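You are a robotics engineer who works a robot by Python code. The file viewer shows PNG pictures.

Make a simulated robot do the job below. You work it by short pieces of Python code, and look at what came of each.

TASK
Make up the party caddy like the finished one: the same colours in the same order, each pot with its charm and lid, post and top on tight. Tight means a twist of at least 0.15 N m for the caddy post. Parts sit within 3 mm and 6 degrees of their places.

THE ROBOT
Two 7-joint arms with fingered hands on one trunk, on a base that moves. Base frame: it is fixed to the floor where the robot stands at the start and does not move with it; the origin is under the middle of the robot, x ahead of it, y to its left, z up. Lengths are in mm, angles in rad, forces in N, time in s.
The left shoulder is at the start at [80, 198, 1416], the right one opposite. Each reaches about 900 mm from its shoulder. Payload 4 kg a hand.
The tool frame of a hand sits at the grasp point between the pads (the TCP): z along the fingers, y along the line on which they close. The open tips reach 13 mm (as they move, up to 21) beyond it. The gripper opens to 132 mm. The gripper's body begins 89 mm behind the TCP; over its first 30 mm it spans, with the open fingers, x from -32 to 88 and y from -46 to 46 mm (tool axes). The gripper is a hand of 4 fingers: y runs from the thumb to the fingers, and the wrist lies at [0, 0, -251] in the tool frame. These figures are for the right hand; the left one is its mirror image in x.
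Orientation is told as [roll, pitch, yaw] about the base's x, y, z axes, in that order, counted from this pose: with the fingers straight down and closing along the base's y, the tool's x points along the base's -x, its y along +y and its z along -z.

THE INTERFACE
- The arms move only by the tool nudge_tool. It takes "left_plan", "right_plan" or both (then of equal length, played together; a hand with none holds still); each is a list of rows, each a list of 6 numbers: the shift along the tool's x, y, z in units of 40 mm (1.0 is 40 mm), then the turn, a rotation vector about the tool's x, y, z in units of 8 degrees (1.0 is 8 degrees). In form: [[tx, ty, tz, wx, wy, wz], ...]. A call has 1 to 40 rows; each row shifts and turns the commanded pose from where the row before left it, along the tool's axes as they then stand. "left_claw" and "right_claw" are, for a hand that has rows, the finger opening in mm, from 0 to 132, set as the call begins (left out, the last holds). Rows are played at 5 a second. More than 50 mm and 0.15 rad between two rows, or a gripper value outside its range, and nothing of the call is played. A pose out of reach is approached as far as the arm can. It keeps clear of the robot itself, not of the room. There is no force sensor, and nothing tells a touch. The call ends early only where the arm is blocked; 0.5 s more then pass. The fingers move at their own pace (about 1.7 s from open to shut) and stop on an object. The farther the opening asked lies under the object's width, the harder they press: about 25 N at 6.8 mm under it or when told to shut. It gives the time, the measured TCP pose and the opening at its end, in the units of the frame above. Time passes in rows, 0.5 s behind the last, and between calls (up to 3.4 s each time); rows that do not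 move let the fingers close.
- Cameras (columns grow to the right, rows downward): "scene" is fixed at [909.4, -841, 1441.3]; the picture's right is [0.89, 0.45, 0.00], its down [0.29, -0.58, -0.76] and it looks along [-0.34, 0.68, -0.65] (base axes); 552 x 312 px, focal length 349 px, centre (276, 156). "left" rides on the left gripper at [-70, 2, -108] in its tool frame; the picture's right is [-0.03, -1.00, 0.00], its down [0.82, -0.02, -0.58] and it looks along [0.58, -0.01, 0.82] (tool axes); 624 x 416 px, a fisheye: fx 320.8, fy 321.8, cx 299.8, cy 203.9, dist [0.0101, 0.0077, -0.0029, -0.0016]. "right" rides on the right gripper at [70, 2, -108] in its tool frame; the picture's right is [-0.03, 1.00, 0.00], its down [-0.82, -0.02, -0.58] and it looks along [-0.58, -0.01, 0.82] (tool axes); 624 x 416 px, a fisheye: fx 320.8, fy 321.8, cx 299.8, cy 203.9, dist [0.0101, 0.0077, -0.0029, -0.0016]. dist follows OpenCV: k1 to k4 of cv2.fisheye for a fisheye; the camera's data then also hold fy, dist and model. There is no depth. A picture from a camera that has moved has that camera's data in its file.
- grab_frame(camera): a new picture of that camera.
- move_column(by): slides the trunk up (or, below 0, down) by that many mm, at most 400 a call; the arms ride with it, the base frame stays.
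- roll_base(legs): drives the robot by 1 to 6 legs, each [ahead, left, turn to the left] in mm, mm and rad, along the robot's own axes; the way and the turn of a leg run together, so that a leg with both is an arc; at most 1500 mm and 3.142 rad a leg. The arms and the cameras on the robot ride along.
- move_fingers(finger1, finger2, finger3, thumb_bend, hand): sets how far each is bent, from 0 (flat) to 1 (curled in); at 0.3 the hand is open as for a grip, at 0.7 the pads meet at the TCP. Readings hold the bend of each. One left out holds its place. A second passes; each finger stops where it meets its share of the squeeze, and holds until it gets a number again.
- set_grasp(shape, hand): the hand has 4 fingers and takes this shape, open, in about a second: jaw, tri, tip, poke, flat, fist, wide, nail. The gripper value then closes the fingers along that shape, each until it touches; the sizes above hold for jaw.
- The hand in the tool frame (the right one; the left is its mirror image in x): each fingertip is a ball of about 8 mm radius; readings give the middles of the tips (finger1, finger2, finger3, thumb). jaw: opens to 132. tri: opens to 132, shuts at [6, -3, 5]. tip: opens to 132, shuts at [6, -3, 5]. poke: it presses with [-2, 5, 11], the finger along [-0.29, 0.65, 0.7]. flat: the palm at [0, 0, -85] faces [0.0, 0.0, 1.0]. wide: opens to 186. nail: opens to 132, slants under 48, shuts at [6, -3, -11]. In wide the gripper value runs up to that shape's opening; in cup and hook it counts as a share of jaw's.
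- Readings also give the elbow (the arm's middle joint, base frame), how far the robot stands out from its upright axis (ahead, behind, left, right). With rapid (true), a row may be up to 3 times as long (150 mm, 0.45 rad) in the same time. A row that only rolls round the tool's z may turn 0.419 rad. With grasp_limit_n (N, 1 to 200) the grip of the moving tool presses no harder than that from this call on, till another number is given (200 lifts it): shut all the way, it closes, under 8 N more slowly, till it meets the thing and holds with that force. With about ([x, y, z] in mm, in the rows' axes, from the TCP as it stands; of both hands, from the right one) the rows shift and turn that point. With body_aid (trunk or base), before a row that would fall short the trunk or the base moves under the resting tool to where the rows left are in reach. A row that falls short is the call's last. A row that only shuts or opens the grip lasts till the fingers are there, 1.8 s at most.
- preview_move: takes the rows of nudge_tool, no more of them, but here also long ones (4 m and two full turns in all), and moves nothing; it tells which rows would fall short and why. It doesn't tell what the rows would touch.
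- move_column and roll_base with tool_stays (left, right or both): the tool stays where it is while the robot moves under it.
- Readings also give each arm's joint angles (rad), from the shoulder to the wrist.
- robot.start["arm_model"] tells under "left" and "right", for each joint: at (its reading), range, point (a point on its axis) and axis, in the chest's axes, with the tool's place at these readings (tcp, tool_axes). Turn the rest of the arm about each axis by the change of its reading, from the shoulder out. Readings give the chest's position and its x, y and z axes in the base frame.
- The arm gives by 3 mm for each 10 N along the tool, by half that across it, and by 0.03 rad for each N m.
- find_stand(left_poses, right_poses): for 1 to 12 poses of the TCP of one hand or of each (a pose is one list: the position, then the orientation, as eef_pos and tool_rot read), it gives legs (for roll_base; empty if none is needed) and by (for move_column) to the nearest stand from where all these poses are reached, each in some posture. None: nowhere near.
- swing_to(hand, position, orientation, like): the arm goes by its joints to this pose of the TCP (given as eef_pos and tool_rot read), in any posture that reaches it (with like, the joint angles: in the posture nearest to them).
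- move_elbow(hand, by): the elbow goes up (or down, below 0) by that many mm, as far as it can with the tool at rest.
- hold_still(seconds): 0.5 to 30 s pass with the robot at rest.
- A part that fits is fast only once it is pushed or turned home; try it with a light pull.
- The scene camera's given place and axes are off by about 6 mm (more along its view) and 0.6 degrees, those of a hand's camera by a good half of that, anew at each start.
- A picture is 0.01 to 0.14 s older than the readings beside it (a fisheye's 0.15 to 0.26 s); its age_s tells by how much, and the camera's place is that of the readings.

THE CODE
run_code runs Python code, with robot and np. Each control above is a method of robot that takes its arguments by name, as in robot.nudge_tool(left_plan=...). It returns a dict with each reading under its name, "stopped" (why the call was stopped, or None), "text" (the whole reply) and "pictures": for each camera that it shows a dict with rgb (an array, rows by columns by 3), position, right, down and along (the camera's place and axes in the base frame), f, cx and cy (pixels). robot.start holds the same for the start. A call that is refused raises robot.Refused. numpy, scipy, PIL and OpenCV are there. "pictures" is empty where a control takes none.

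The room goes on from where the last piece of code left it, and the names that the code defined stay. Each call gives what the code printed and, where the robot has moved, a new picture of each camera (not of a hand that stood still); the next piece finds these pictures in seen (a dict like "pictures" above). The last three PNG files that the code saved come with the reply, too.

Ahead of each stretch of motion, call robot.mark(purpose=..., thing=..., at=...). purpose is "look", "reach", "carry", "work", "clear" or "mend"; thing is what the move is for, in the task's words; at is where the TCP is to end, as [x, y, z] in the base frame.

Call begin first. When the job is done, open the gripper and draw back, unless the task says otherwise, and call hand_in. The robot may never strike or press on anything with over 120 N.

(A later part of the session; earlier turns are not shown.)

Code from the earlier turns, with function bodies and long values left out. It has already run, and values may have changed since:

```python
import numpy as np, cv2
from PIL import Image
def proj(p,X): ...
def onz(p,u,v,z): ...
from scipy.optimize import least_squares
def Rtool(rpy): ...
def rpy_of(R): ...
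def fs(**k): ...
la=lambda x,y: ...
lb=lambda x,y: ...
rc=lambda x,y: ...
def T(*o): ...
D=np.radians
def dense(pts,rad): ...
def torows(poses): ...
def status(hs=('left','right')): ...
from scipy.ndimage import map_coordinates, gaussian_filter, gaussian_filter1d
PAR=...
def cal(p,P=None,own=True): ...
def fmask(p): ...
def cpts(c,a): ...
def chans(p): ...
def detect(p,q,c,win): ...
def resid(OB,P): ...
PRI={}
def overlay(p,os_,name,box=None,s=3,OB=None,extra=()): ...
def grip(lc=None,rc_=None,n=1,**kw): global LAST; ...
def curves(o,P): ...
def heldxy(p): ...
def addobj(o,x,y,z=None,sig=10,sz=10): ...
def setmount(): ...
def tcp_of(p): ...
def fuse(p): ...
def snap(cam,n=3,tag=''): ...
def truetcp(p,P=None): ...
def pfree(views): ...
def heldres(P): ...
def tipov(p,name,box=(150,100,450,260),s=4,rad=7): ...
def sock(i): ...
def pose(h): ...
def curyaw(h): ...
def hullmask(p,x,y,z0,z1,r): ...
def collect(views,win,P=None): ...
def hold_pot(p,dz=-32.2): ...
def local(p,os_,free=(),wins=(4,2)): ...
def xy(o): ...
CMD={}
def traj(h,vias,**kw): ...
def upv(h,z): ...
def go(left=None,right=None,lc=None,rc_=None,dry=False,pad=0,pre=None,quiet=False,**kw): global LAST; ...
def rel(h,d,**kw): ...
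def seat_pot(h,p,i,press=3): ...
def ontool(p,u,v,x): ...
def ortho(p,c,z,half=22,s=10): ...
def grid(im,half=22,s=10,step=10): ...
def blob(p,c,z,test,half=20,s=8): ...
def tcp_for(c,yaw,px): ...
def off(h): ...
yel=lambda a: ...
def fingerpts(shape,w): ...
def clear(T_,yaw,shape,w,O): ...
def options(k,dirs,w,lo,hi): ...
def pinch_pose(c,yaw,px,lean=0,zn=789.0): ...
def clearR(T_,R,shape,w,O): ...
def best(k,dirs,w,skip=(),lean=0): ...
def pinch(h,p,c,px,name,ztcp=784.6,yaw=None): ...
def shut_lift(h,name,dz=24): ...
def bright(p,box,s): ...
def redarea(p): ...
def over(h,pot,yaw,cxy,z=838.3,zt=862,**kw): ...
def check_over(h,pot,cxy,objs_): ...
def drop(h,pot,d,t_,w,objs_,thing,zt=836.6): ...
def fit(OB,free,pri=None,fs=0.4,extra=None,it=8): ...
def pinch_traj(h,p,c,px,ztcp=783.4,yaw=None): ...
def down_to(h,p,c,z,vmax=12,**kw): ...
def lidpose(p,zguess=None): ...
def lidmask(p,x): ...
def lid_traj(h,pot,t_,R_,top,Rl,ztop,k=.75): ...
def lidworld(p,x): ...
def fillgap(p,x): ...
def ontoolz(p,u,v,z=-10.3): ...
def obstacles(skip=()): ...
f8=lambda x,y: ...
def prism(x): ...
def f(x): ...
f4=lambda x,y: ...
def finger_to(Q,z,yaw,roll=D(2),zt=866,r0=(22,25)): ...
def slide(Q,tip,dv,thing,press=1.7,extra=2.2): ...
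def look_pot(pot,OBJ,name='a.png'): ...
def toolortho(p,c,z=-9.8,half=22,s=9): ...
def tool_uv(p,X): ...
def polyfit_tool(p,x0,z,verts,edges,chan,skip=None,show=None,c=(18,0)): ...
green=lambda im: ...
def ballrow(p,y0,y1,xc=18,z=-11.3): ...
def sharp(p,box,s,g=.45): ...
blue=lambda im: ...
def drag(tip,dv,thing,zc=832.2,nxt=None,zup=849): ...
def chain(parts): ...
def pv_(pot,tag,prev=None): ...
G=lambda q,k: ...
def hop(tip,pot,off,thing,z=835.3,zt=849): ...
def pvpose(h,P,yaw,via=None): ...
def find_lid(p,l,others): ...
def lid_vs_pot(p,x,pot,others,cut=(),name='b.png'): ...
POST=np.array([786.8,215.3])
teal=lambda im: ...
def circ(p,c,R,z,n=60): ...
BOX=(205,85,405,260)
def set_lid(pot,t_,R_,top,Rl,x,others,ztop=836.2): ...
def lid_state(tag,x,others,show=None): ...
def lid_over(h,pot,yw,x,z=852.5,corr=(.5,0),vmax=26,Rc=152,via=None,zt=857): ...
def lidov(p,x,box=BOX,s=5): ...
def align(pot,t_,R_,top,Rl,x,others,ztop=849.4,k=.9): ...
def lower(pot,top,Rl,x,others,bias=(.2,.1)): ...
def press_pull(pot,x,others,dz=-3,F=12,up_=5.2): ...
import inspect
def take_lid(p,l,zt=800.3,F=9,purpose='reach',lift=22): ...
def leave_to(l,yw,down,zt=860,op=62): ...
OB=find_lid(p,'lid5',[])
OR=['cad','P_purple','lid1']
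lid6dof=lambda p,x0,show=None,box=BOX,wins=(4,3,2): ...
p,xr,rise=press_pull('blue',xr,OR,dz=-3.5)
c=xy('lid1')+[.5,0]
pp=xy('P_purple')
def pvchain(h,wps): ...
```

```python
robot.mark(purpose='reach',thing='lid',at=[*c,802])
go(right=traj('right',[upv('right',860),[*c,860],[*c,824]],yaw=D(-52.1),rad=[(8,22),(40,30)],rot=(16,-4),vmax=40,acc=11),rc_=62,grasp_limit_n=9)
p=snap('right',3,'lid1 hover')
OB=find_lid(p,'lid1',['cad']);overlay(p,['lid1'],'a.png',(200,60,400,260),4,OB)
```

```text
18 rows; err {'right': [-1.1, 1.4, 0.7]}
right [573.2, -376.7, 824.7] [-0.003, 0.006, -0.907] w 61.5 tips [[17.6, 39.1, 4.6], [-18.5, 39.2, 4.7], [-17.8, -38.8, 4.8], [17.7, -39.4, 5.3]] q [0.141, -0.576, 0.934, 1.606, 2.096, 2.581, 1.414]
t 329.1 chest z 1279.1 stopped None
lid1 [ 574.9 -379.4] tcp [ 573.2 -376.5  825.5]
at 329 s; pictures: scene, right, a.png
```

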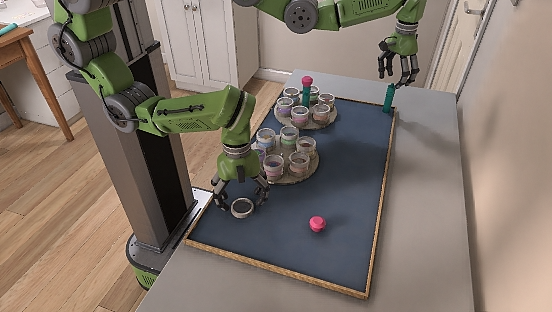

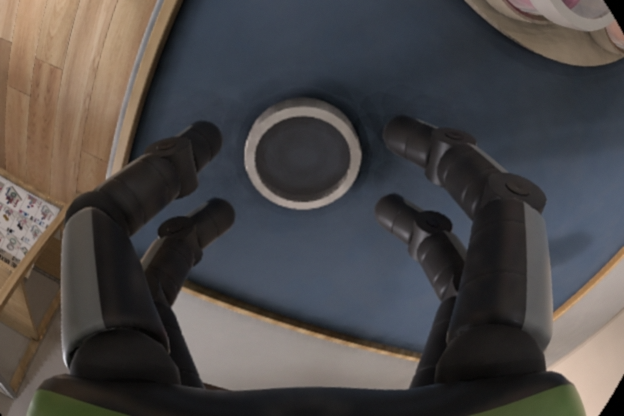

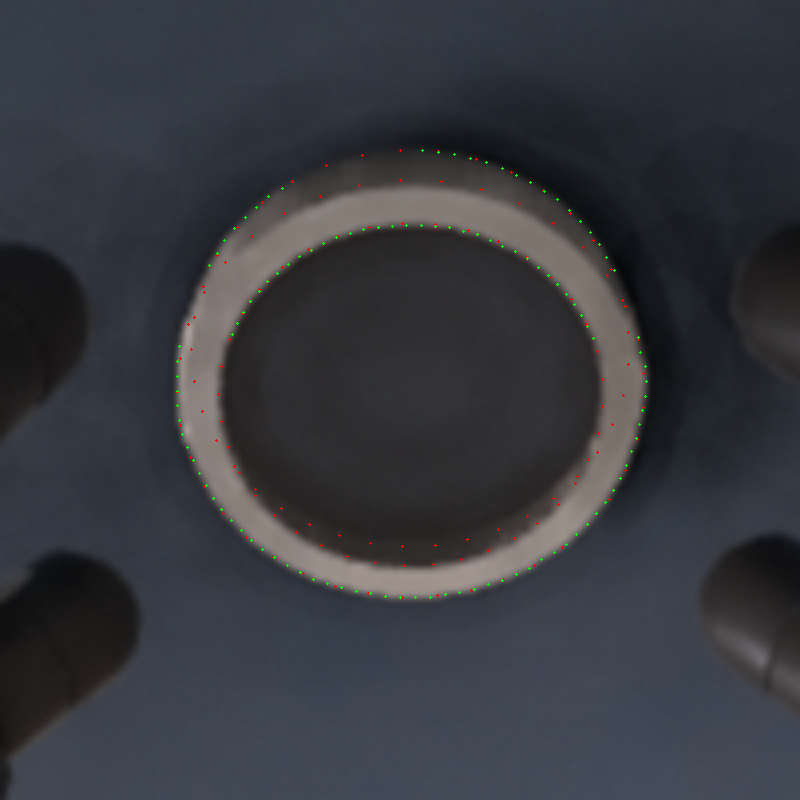

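```python
rb,xr=take_lid(p,'lid1',lift=32,zt=800.0)
print(xr)
```

```text
right shift [  1.7  -2.9 -25.5]
right [576.6, -381.7, 801.5] [-0.004, 0.002, -0.903] w 39.0 tips [[18.6, 27.0, 4.1], [-18.3, 30.2, 4.6], [-18.1, -26.6, 4.4], [17.8, -24.5, 4.8]] q [0.154, -0.522, 0.826, 1.614, 2.171, 2.482, 1.473]
t 332.4 chest z 1279.3 stopped None
lid in tool [-0.7  1.7  1.6 -0.8 -0.1] n [59, 34, 52] res 0.12
6 rows; err {'right': [-0.4, 2.2, 0.2]}
right [575.6, -378.7, 832.7] [-0.001, 0.004, -0.907] w 38.2 tips [[18.3, 27.7, 4.8], [-18.3, 31.3, 5.0], [-18.1, -26.6, 4.4], [18.6, -24.3, 5.1]] q [0.154, -0.579, 0.965, 1.595, 2.066, 2.618, 1.37]
t 333.8 chest z 1279.2 stopped None
lid in tool [-0.9  2.3  2.5 -0.5  0.3] n [62, 34, 52] res 0.15
[-0.90086547  2.25154247  2.50838078 -0.48136306  0.34207697]
at 334 s; pictures: scene, right, a.png
```

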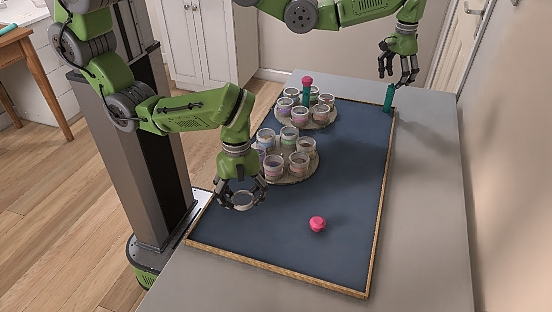

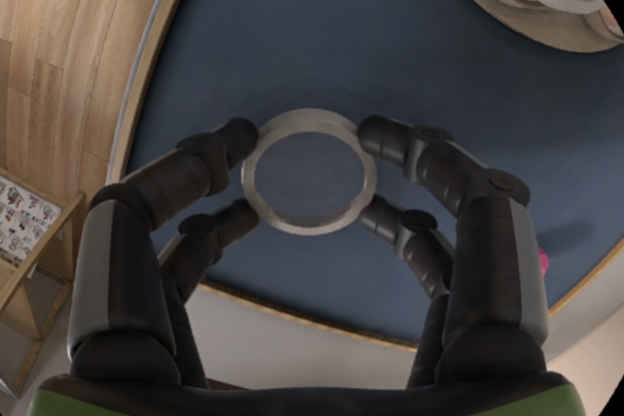

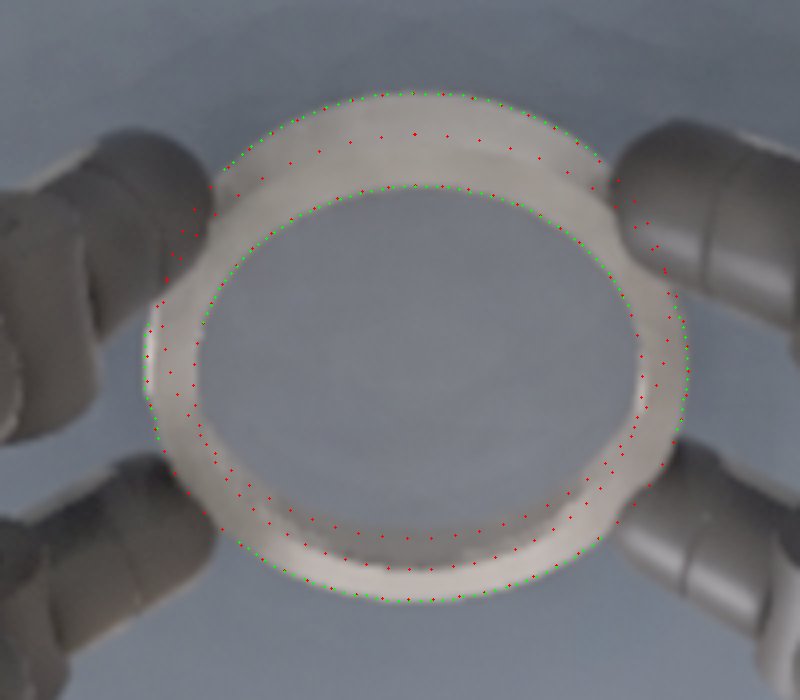

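```python
go(right=lid_over('right','purple',D(-52.1),xr,Rc=150,zt=858,vmax=22,corr=(.8,-1.2)))
p=snap('right',3,'lid over purple')
OR=['cad','ref']
x4,im=lid6b(p,xr,'a.png',wins=(3,2,2),box=BOX)
t_,R_,top,Rl=lid_vs_pot(p,xr,'purple',OR)
```

```text
11 rows; err {'right': [-0.7, 0.3, 1.3]}
right [519.7, -213.6, 853.8] [-0.002, 0.004, -0.907] w 0.0 tips [[18.5, 8.4, 6.3], [-18.1, 5.2, 6.6], [-18.5, -7.0, 5.3], [19.4, -6.3, 6.2]] q [-0.454, -0.71, 1.15, 1.543, 2.063, 2.62, 1.976]
t 336.5 chest z 1279.5 stopped None
lid in tool [-2.2  3.5  3.9 -0.3  1.6] n [11, 9] res 0.1
pot [ 521.8 -212. ] lid top [ 521.1 -213.1  850.8] bottom [ 521.1 -213.   839.2] tilt deg [-0.1  0.6] n [('P_purple', 9), ('P_purple', 23)] tcp [ 518.8 -213.8  853.3] [-0.004  0.004 -0.907]
at 336 s; pictures: scene, right, a.png, b.png
```

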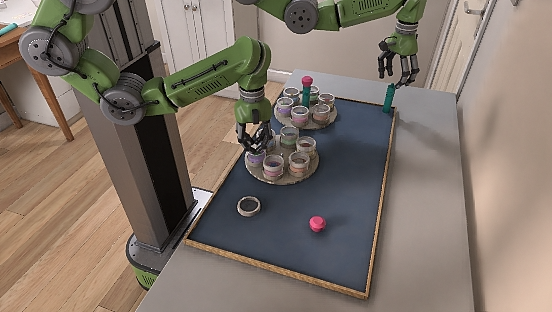

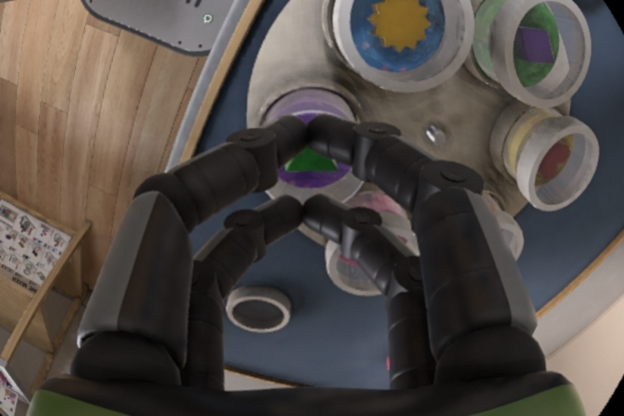

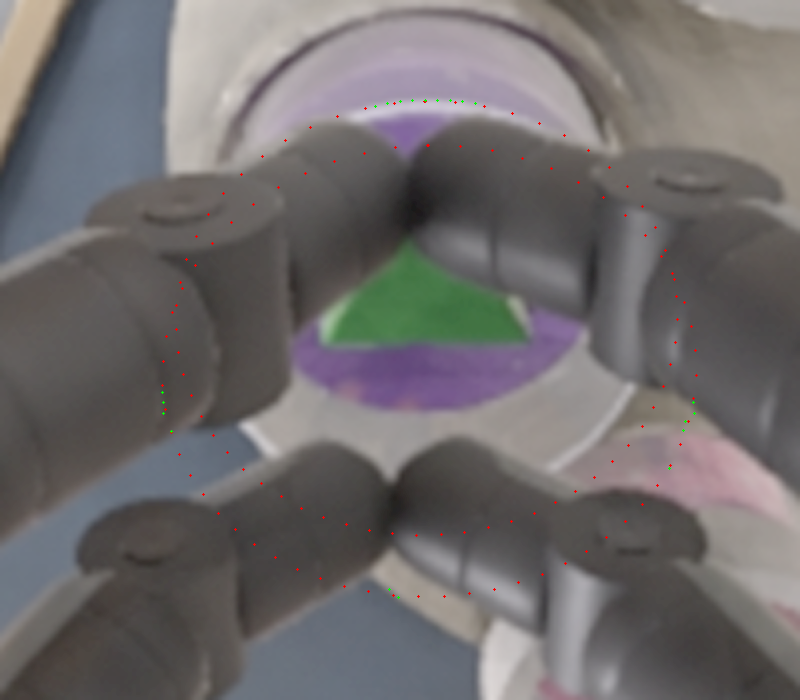

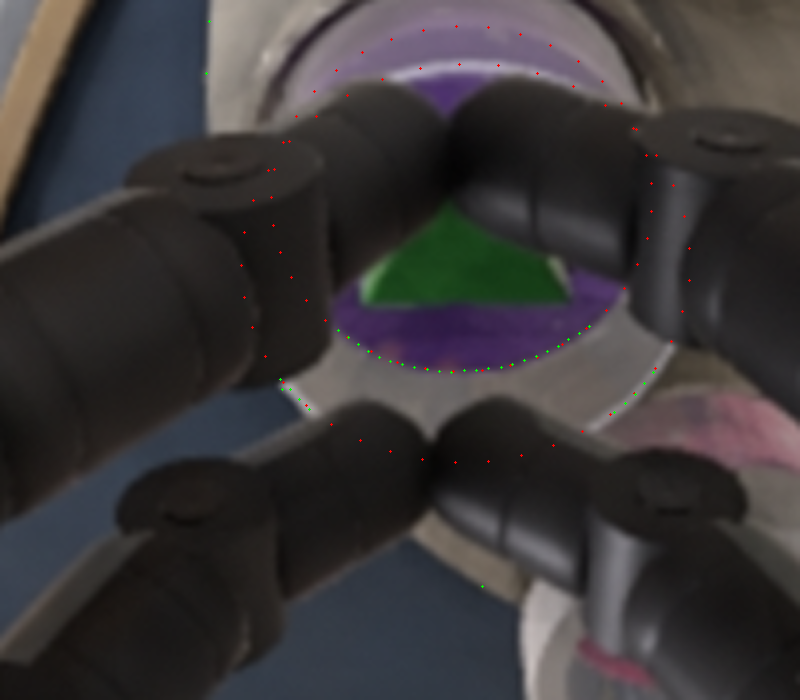

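```python
q=cal(p,own=False);g0=onz(q,259,311,797)[:2];print(g0)
s_=cal(seen['scene']|{'cam':'scene'}) if True else None
print(onz(s_,248.5,205,799))
PAR['lid1.x'],PAR['lid1.y']=g0
PRI['lid1.x']=(g0[0],4);PRI['lid1.y']=(g0[1],4)
OB=local(p,['lid1','cad','P_purple'],['lid1.x','lid1.y'],wins=(4,3,2));print(xy('lid1'))
overlay(p,['lid1'],'a.png',(210,270,310,350),8,OB)
Image.fromarray(bright(seen['scene'],(220,180,280,230),12)).save('b.png')
```

```text
[ 585.92207298 -364.5014668 ]
[ 588.3079189  -369.48058261  799.        ]
[ 585.75857865 -367.99492967]
at 336 s; pictures: a.png, b.png
```

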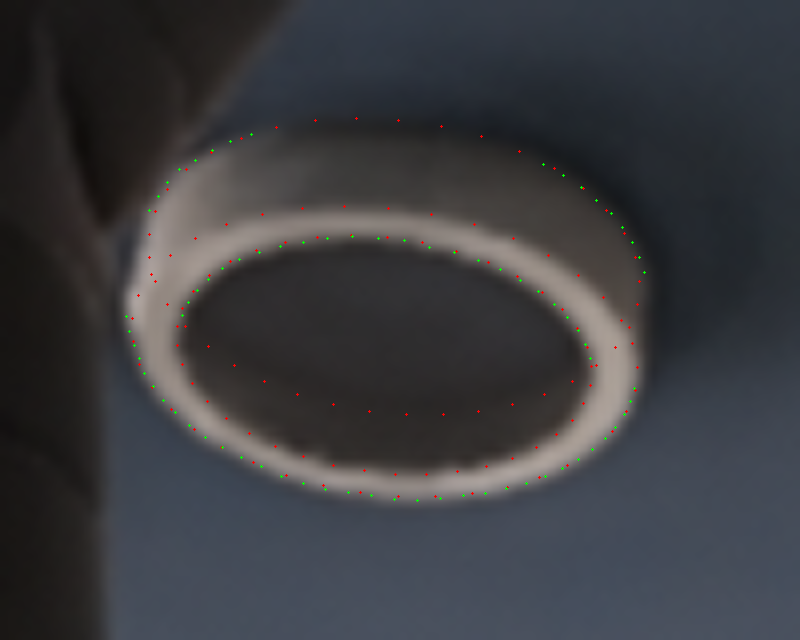

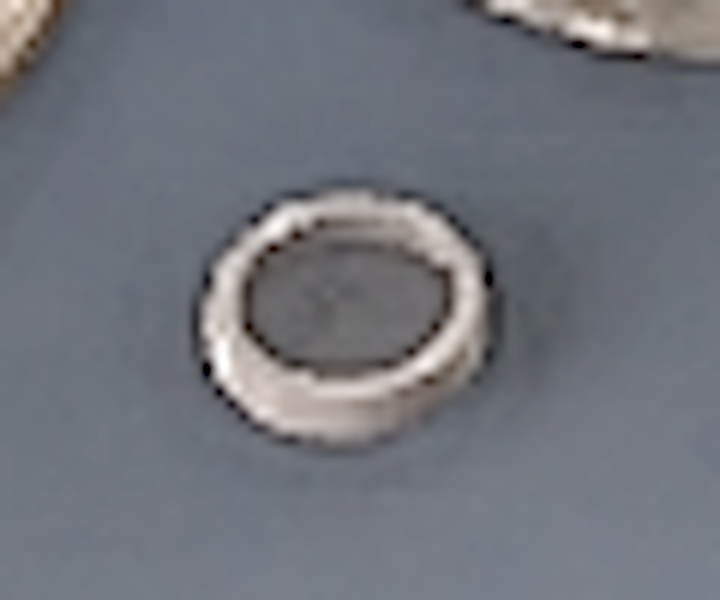

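```python
c=xy('lid1')+[.8,-1.2]
robot.mark(purpose='mend',thing='lid',at=[*c,802])
go(right=traj('right',[upv('right',861),[*c,861],[*c,820]],rad=[(5,22),(40,30)],vmax=30,acc=9),rc_=62,grasp_limit_n=9)
p=snap('right',3,'lid1 hover2')
OB=find_lid(p,'lid1',['cad']);overlay(p,['lid1'],'a.png',(200,60,400,260),4,OB)
```

```text
10 rows; err {'right': [1.3, 0.8, -0.4]}
right [587.9, -368.4, 819.6] [-0.002, 0.006, -0.907] w 62.3 tips [[17.8, 38.8, 5.1], [-18.0, 38.9, 4.7], [-18.1, -38.9, 4.2], [19.2, -38.8, 5.5]] q [0.115, -0.665, 1.162, 1.382, 2.229, 2.407, 1.571]
t 338.9 chest z 1276.8 stopped None
lid1 [ 586.7 -367.7] tcp [ 586.8 -368.6  820.9]
at 339 s; pictures: scene, right, a.png
```

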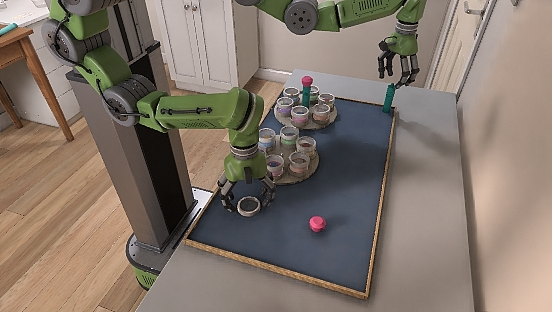

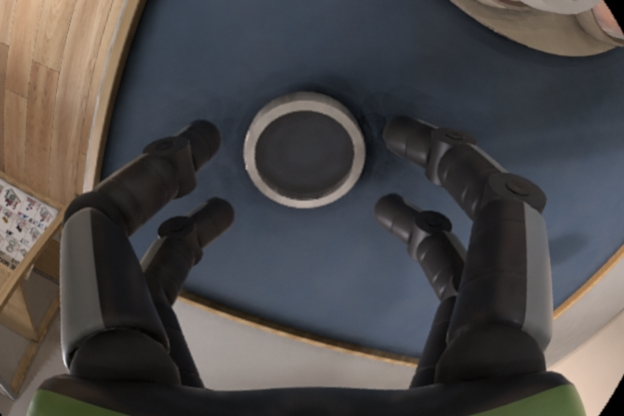

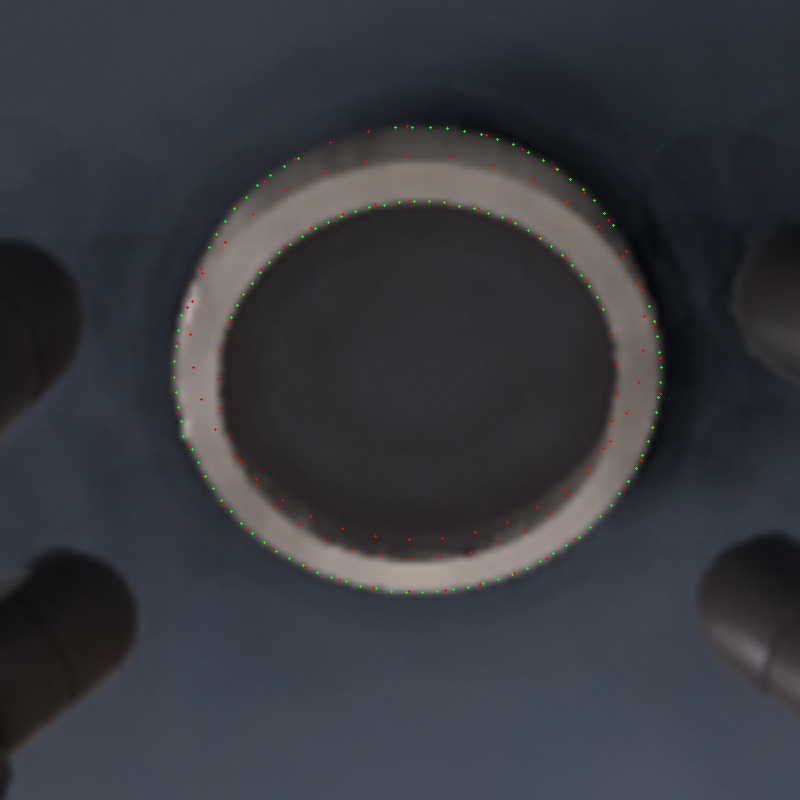

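```python
robot.mark(purpose='mend',thing='lid',at=[*xy('lid1'),802])
go(right=down_to('right',p,xy('lid1'),800.8,vmax=9),quiet=True)
grip(rc_=0,n=5,grasp_limit_n=6)
a=snap('right',2,'lid1 gripped2');xr,_=lid6b(a,(0,0,2.5,0,0),'a.png',box=BOX);print(a['r']['right_fingertips'],a['r']['time_s'])
```

```text
right shift [ -0.1   0.9 -20.1]
right [587.6, -369.0, 802.2] [0.004, 0.001, -0.908] w 39.8 tips [[17.7, 29.8, 4.7], [-17.8, 30.0, 5.9], [-18.1, -27.9, 5.1], [19.4, -26.1, 4.9]] q [0.112, -0.637, 1.089, 1.395, 2.278, 2.34, 1.621]
t 342.2 chest z 1275.9 stopped None
lid in tool [-0.1  1.7  3.2  0.  -0.2] n [61, 38, 52] res 0.12
[[17.7, 29.8, 4.7], [-17.8, 30.0, 5.9], [-18.1, -27.9, 5.1], [19.4, -26.1, 4.9]] 342.2
at 342 s; pictures: scene, right, a.png
```

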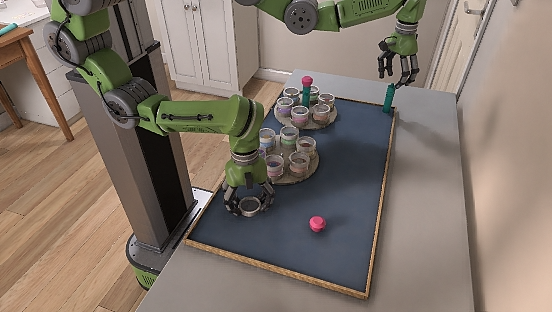

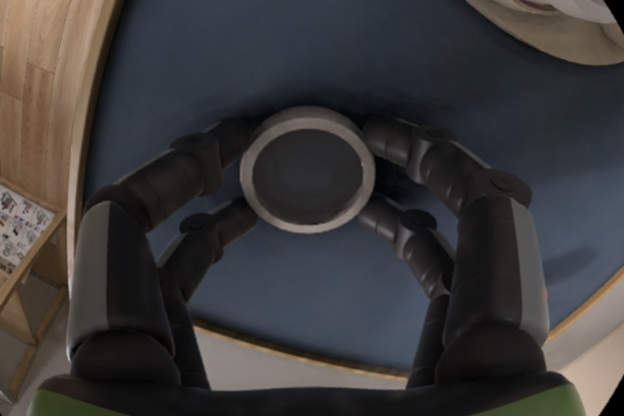

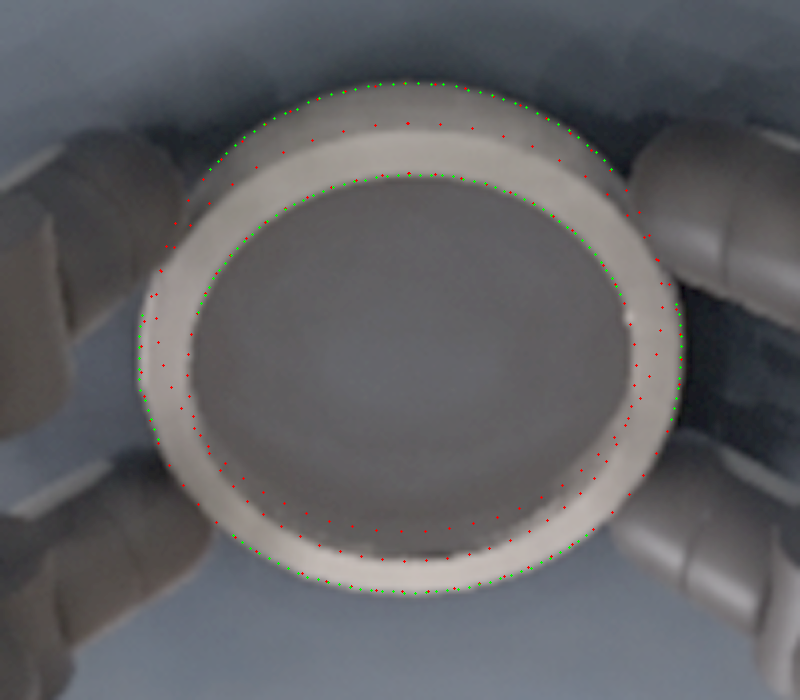

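```python
go(right=rel('right',[0,0,-3],vmax=3,acc=3))
a=snap('right',2,'lid1 gripped3');xr,_=lid6b(a,xr,'a.png',box=BOX);print(a['r']['right_fingertips'],a['r']['time_s'])
```

```text
2 rows; err {'right': [1.9, 1.3, 4.3]}
right [588.4, -367.0, 801.2] [0.004, 0.0, -0.908] w 39.2 tips [[17.3, 27.2, 4.8], [-18.6, 28.5, 5.1], [-18.2, -27.0, 4.7], [19.4, -26.1, 4.9]] q [0.112, -0.634, 1.084, 1.395, 2.279, 2.335, 1.625]
t 342.9 chest z 1277.1 stopped None
lid in tool [-0.1  1.3  2.1 -0.2 -0.3] n [57, 36, 48] res 0.11
[[17.3, 27.2, 4.8], [-18.6, 28.5, 5.1], [-18.2, -27.0, 4.7], [19.4, -26.1, 4.9]] 342.9
at 343 s; pictures: scene, a.png
```

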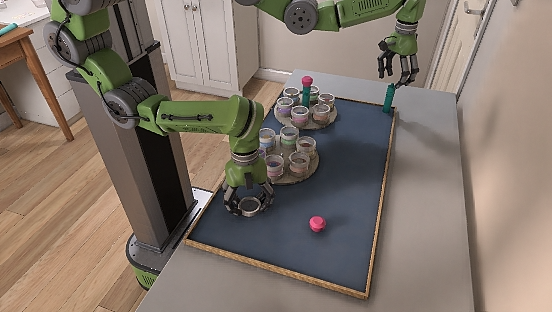

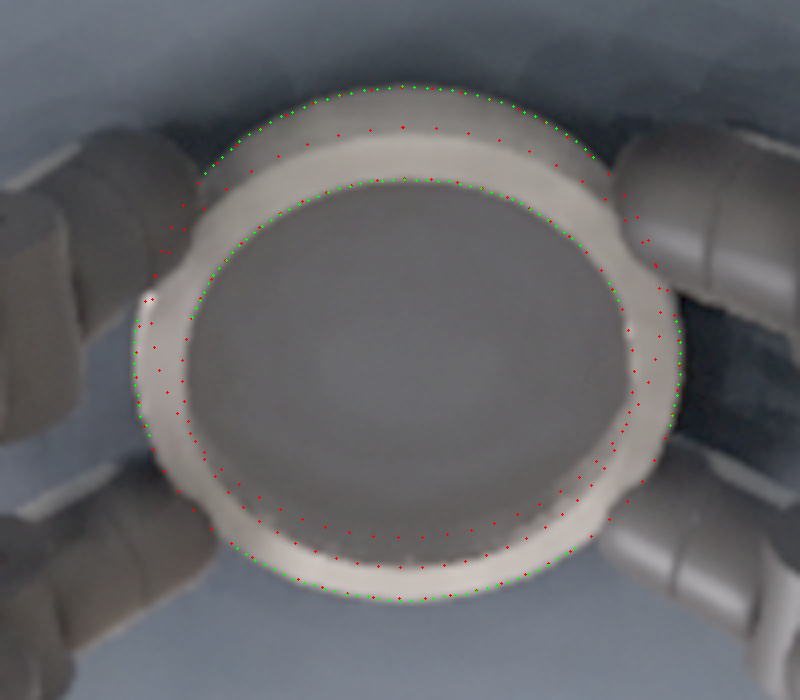

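```python
t=xy('P_purple')-(Rtool([0,0,D(-52.1)])@xr[:3])[:2]+np.array([1.2,-.3]);P0=CMD['right'][0][:2];u=(t-P0)/np.linalg.norm(t-P0)
robot.mark(purpose='carry',thing='lid',at=[*t,840])
go(right=traj('right',[upv('right',826),[*(P0+u*45),858],[*t,858],[*t,852.5]],rad=[14,12,(16,5.2)],vmax=20,acc=4,vz=7))
p=snap('right',3,'lid over purple')
print(p['r']['right_width'])
x4,im=lid6b(p,xr,'a.png',wins=(4,3,2),box=BOX)
t_,R_,top,Rl=lid_vs_pot(p,x4,'purple',OR)
```

```text
18 rows; err {'right': [0.7, -0.1, 0.5]}
right [522.6, -213.1, 853.0] [-0.002, 0.004, -0.906] w 38.9 tips [[17.3, 27.2, 4.8], [-18.6, 28.5, 5.1], [-18.2, -27.0, 4.7], [19.4, -26.1, 4.9]] q [-0.452, -0.709, 1.164, 1.524, 2.068, 2.615, 1.977]
t 347.0 chest z 1278.8 stopped None
38.9
lid in tool [-0.3  1.2  2.9 -1.  -0.8] n [55, 26, 39] res 0.13
pot [ 521.9 -212.2] lid top [ 522.2 -212.5  849.8] bottom [ 522.4 -212.5  838.2] tilt deg [1. 0.] n [('P_purple', 38), ('P_purple', 37)] tcp [ 521.1 -213.1  852.6] [-0.004  0.003 -0.906]
at 347 s; pictures: scene, right, a.png, b.png
```

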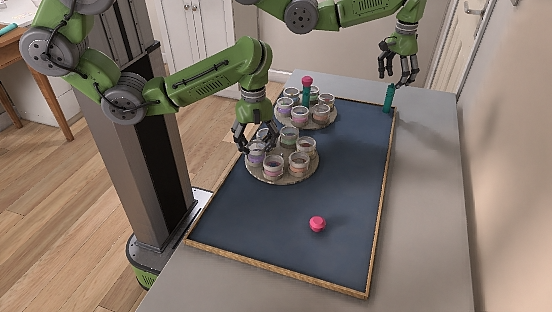

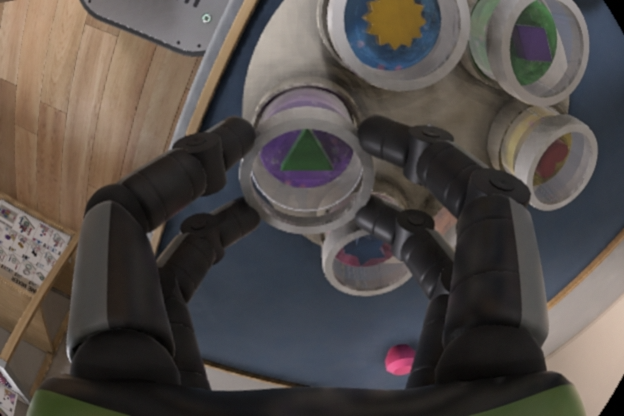

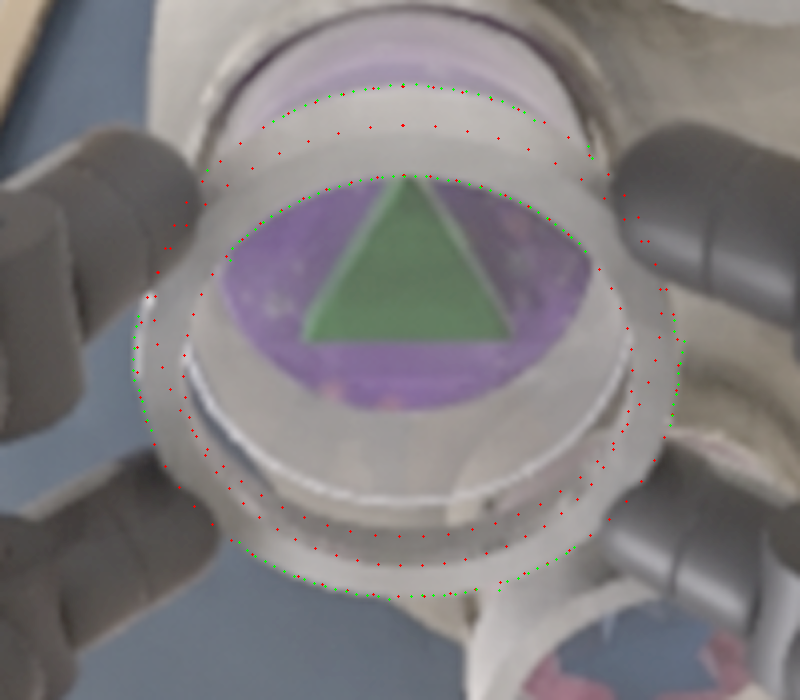

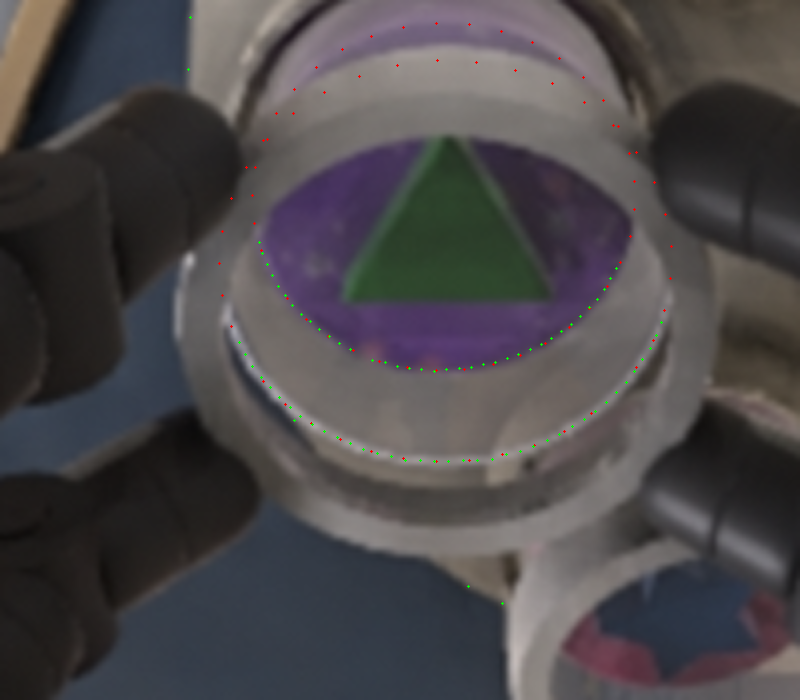

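```python
xr=x4.copy()
p,xr,top=lower('purple',top,Rl,xr,OR,bias=(0,0))
```

```text
lid in tool [-0.3  1.3  2.3  0.2 -0.6] n [48, 14, 45] res 0.17
lid top [ 521.5 -211.9  839.1] tilt [ 0.  -0.5] tcp [ 520.3 -212.5  841.3] cmd [ 521.5 -212.7  838.9]
gap 22.0 tips [[17.3, 27.2, 4.8], [-18.6, 28.5, 5.1], [-18.2, -27.0, 4.7], [18.8, -25.3, 5.6]]
at 348 s; pictures: scene, right, a.png
```

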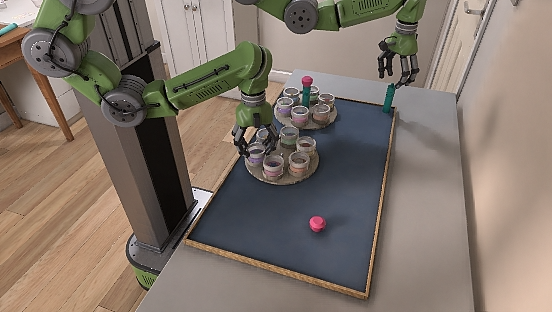

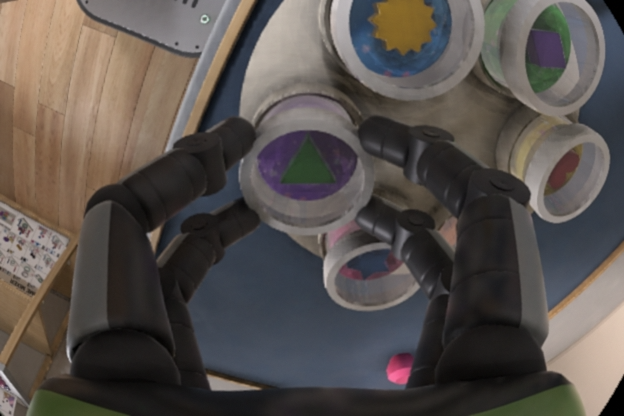

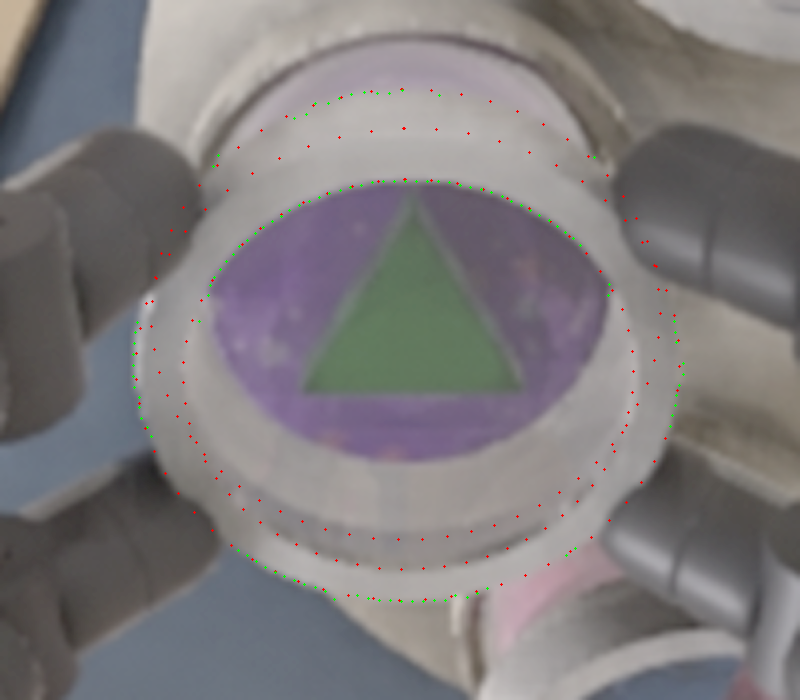

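```python
p,xr,rise=press_pull('purple',xr,OR,dz=-4.5);print('rise',rise)
```

```text
lid in tool [-0.4  1.7  1.5  0.2 -0.7] n [48, 14, 45] res 0.19
lid top [ 522.  -212.1  838.7] tilt [ 0.2 -0.4] tcp [ 520.5 -212.8  840.2] cmd [ 521.5 -212.7  834.4]
gap 20.9 tips [[17.3, 27.2, 4.8], [-18.6, 28.5, 5.1], [-18.7, -26.0, 4.3], [19.4, -24.5, 3.7]]
lid in tool [-0.2  1.6  2.   0.3 -0.1] n [49, 16, 42] res 0.14
lid top [ 522.  -211.5  843.5] tilt [-0.4 -0.3] tcp [ 520.6 -212.4  845.4] cmd [ 521.5 -212.7  845.3]
gap 21.1 tips [[17.3, 27.2, 4.8], [-18.6, 28.5, 5.1], [-17.4, -25.6, 5.3], [19.0, -25.4, 5.6]]
rise 4.795557199036011
at 350 s; pictures: scene, right, a.png
```

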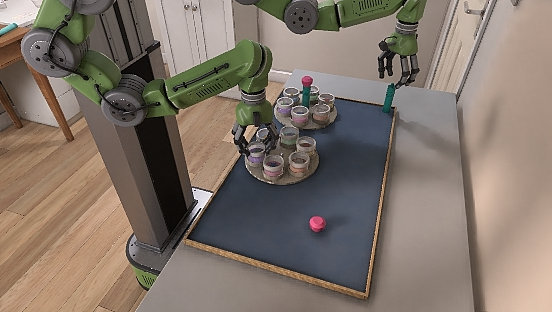

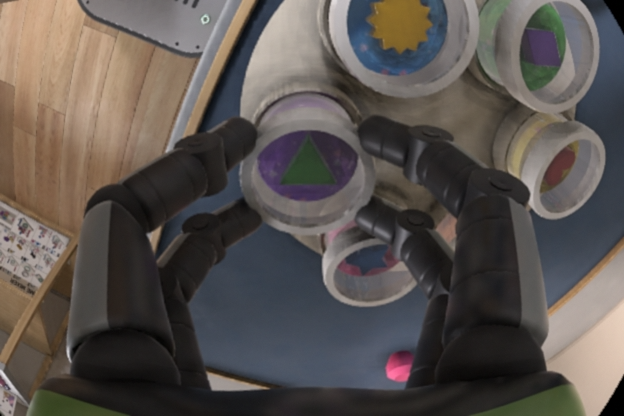

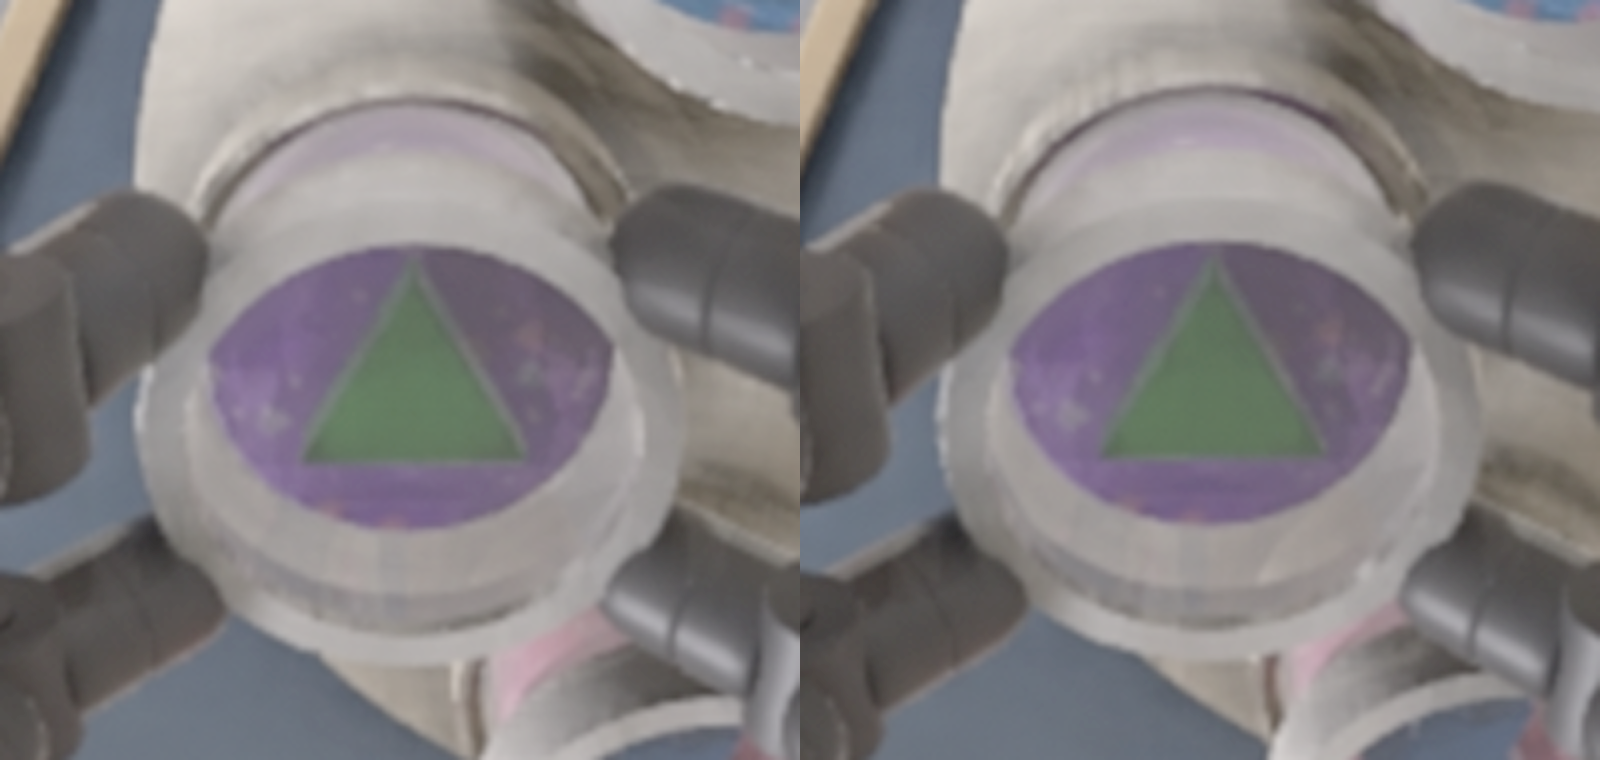

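```python
pl=snap('left',4,'post hover')
print(pl['t'],rpy_of(pl['R']),pl['r']['left_fingertips'],pl['r']['left_joint angles'])
print(POST)
Image.fromarray(bright(pl,(0,0,624,416),2)).save('a.png')
Image.fromarray(bright(pl,(240,60,360,260),5)).save('b.png')
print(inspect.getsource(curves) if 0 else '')
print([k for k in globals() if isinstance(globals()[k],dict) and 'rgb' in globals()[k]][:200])
```

```text
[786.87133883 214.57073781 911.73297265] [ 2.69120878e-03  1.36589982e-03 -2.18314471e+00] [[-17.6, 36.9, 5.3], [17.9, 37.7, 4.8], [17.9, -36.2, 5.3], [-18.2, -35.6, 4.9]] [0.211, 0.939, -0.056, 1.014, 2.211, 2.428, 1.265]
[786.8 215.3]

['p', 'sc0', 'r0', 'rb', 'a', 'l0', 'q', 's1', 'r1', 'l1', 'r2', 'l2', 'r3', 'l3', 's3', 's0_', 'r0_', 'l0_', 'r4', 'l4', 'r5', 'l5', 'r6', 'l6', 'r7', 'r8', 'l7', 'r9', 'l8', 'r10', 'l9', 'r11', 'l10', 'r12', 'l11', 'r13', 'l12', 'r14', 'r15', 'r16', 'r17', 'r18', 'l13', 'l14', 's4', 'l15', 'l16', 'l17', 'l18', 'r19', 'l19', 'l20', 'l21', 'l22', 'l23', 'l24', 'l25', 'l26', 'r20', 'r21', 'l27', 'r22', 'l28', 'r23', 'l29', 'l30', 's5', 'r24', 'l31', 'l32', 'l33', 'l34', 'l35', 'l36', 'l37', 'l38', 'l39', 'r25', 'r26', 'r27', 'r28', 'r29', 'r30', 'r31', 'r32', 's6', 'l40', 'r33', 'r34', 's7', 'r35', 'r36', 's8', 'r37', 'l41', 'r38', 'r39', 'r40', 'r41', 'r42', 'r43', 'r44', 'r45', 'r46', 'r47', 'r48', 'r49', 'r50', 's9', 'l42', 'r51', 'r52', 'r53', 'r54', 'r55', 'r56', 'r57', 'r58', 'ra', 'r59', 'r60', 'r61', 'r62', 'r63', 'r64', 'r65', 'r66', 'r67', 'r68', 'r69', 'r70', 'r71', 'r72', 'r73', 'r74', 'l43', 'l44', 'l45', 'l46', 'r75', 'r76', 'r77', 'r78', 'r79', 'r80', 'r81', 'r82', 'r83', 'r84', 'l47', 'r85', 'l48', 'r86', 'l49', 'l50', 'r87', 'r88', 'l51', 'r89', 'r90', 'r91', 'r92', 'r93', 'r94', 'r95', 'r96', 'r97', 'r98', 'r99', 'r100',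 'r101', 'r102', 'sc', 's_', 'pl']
at 350 s; pictures: a.png, b.png
```

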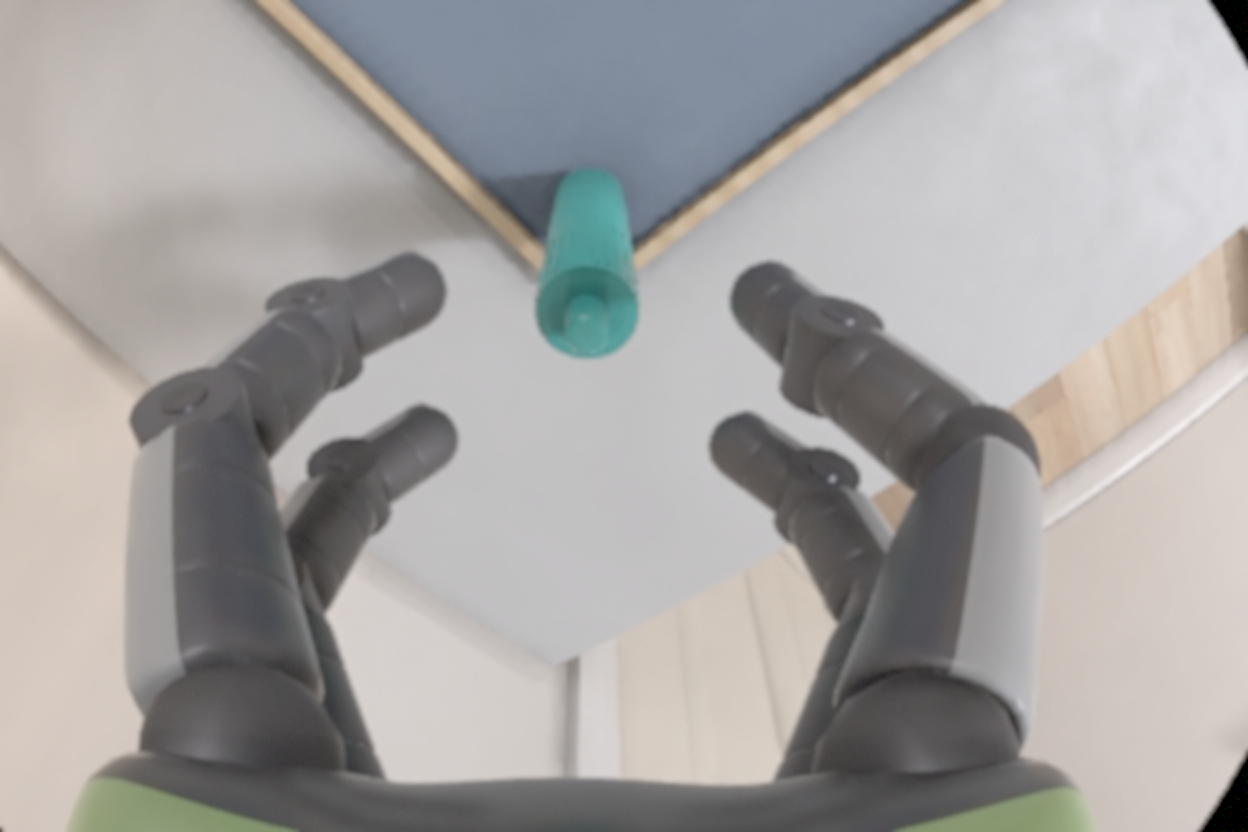

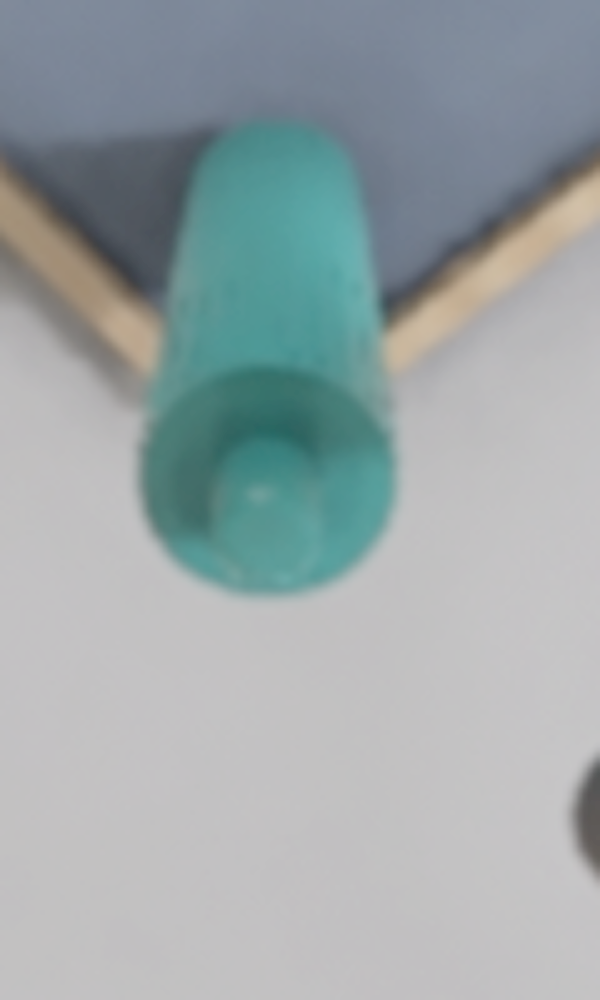

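```python
def teal(p):
    a=p['rgb'].astype(float);return (a[...,1]*.75+a[...,2]*.25-a[...,0])/(a.sum(2)/3+15)*100
def fmask(p,q):
    h=p['cam'];t,R=p['t'],p['R'];m=np.zeros(p['rgb'].shape[:2],np.uint8)
    for tip in p['r'][h+'_fingertips']:
        tip=np.array(tip);sg=1 if len([1])and tip[1]>0 else -1
        for u in np.linspace(0,1.6,9):
            X=t+R@(tip+u*np.array([0,sg*18,-12]));uv=proj(q,X)[0];cv2.circle(m,(int(uv[0]),int(uv[1])),int((8.3+2*u)/np.linalg.norm(X-q['position'])*330+2),1,-1)
    return m
def postpts(v,cam):
    """v: top centre xyz, lean of bottom (dx,dy over length), R, L -> outline points, world"""
    T_=np.array(v[:3]);L=v[6];ax=np.array([v[3],v[4],-np.sqrt(L*L-v[3]**2-v[4]**2)])/L;R=v[5]
    w=cam-T_;w=w-ax*(w@ax);d=np.linalg.norm(w);e1=w/d;e2=np.cross(ax,e1);a0=np.arccos(min(R/d,1))
    c=lambda s,a:T_+np.outer(s*np.ones_like(a),ax)+R*(np.outer(np.cos(a),e1)+np.outer(np.sin(a),e2))
    s=np.linspace(2,L-2,24);o=np.ones(24)
    return [c(L,np.linspace(-a0,a0,24)),c(s,o*a0),c(s,-o*a0),c(0,np.linspace(a0,2*np.pi-a0,40)),c(0,np.linspace(-a0*.7,a0*.7,16))],T_,ax
def postfit(p,v0,sig,own=False,wins=(6,3,2),show='a.png',box=(240,60,360,260),usemask=True,extra=None):
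    q=cal(p,own=own);cam=q['position'];g=teal(p);gr=p['rgb'].astype(float).mean(2);m=fmask(p,q) if usemask else np.zeros(g.shape,np.uint8);v=np.array(v0,float);sig=np.array(sig,float)
    for win in wins:
        C,T_,ax=postpts(v,cam);ob=[]
        for k,X in enumerate(C):
            uv=proj(q,X);tg=np.gradient(uv,axis=0);tg/=np.linalg.norm(tg,axis=1)[:,None];N=np.c_[tg[:,1],-tg[:,0]]
            cen=proj(q,T_+np.outer((X-T_)@ax,ax));N*=np.sign(((uv-cen)*N).sum(1))[:,None];s=np.arange(-win-3,win+3.01,.25)
            for i in range(len(uv)):
                if not(3<uv[i,0]<620 and 3<uv[i,1]<412) or m[int(uv[i,1]),int(uv[i,0])]: continue
                pr=np.mean([map_coordinates(g if k<4 else gr,[uv[i,1]+s*N[i,1]+j*tg[i,1],uv[i,0]+s*N[i,0]+j*tg[i,0]],order=1) for j in(-1,0,1)],0)
                e=gaussian_filter1d(pr,2.5,order=1)*4;e=-e if k<4 else abs(e);seg=e[12:-12];j=np.argmax(seg)
                if j in(0,len(seg)-1) or seg[j]<(4 if k<4 else 2.5): continue
                j+=12;ob.append((k,i,*(uv[i]+(s[j]+.125*(e[j-1]-e[j+1])/(e[j-1]-2*e[j]+e[j+1]))*N[i]),*N[i]))
        ob=np.array(ob)
        def f(v):
            U=[proj(q,X) for X in postpts(v,cam)[0]];uv=np.array([U[int(k)][int(i)] for k,i in ob[:,:2]])
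            return np.r_[((uv-ob[:,2:4])*ob[:,4:]).sum(1),(v-v0)/sig*.6,extra(v) if extra else []]
        r_=least_squares(f,v,loss='soft_l1',f_scale=.4);v=r_.x
    im=bright(p,box,5);tf=lambda uv:((uv-box[:2]+.5)*5-.5).round().astype(int)
    for X in postpts(v,cam)[0]:
        for u in tf(proj(q,X)): cv2.circle(im,tuple(map(int,u)),1,(255,0,0),-1)
    for u in tf(ob[:,2:4]): cv2.circle(im,tuple(map(int,u)),1,(0,0,255),-1)
    if show: Image.fromarray(im).save(show)
    C,T_,ax=postpts(v,cam);print('post top',np.round(T_,1),'bottom',np.round(T_+ax*v[6],1),'R %.2f L %.1f'%(v[5],v[6]),'n',np.bincount(ob[:,0].astype(int)),'res %.2f'%np.median(abs(r_.fun[:len(ob)])));return v
vp=postfit(pl,[785.6,212.6,882,0,0,12.1,94.6],[5,5,5,.05,.05,1,8],extra=lambda v:[(v[2]-v[6]-787.4)*5])
```

```text
post top [785.9 212.6 882.8] bottom [785.9 212.6 787.4] R 12.13 L 95.4 n [23 21 14 40 16] res 0.29
at 350 s; pictures: a.png
```

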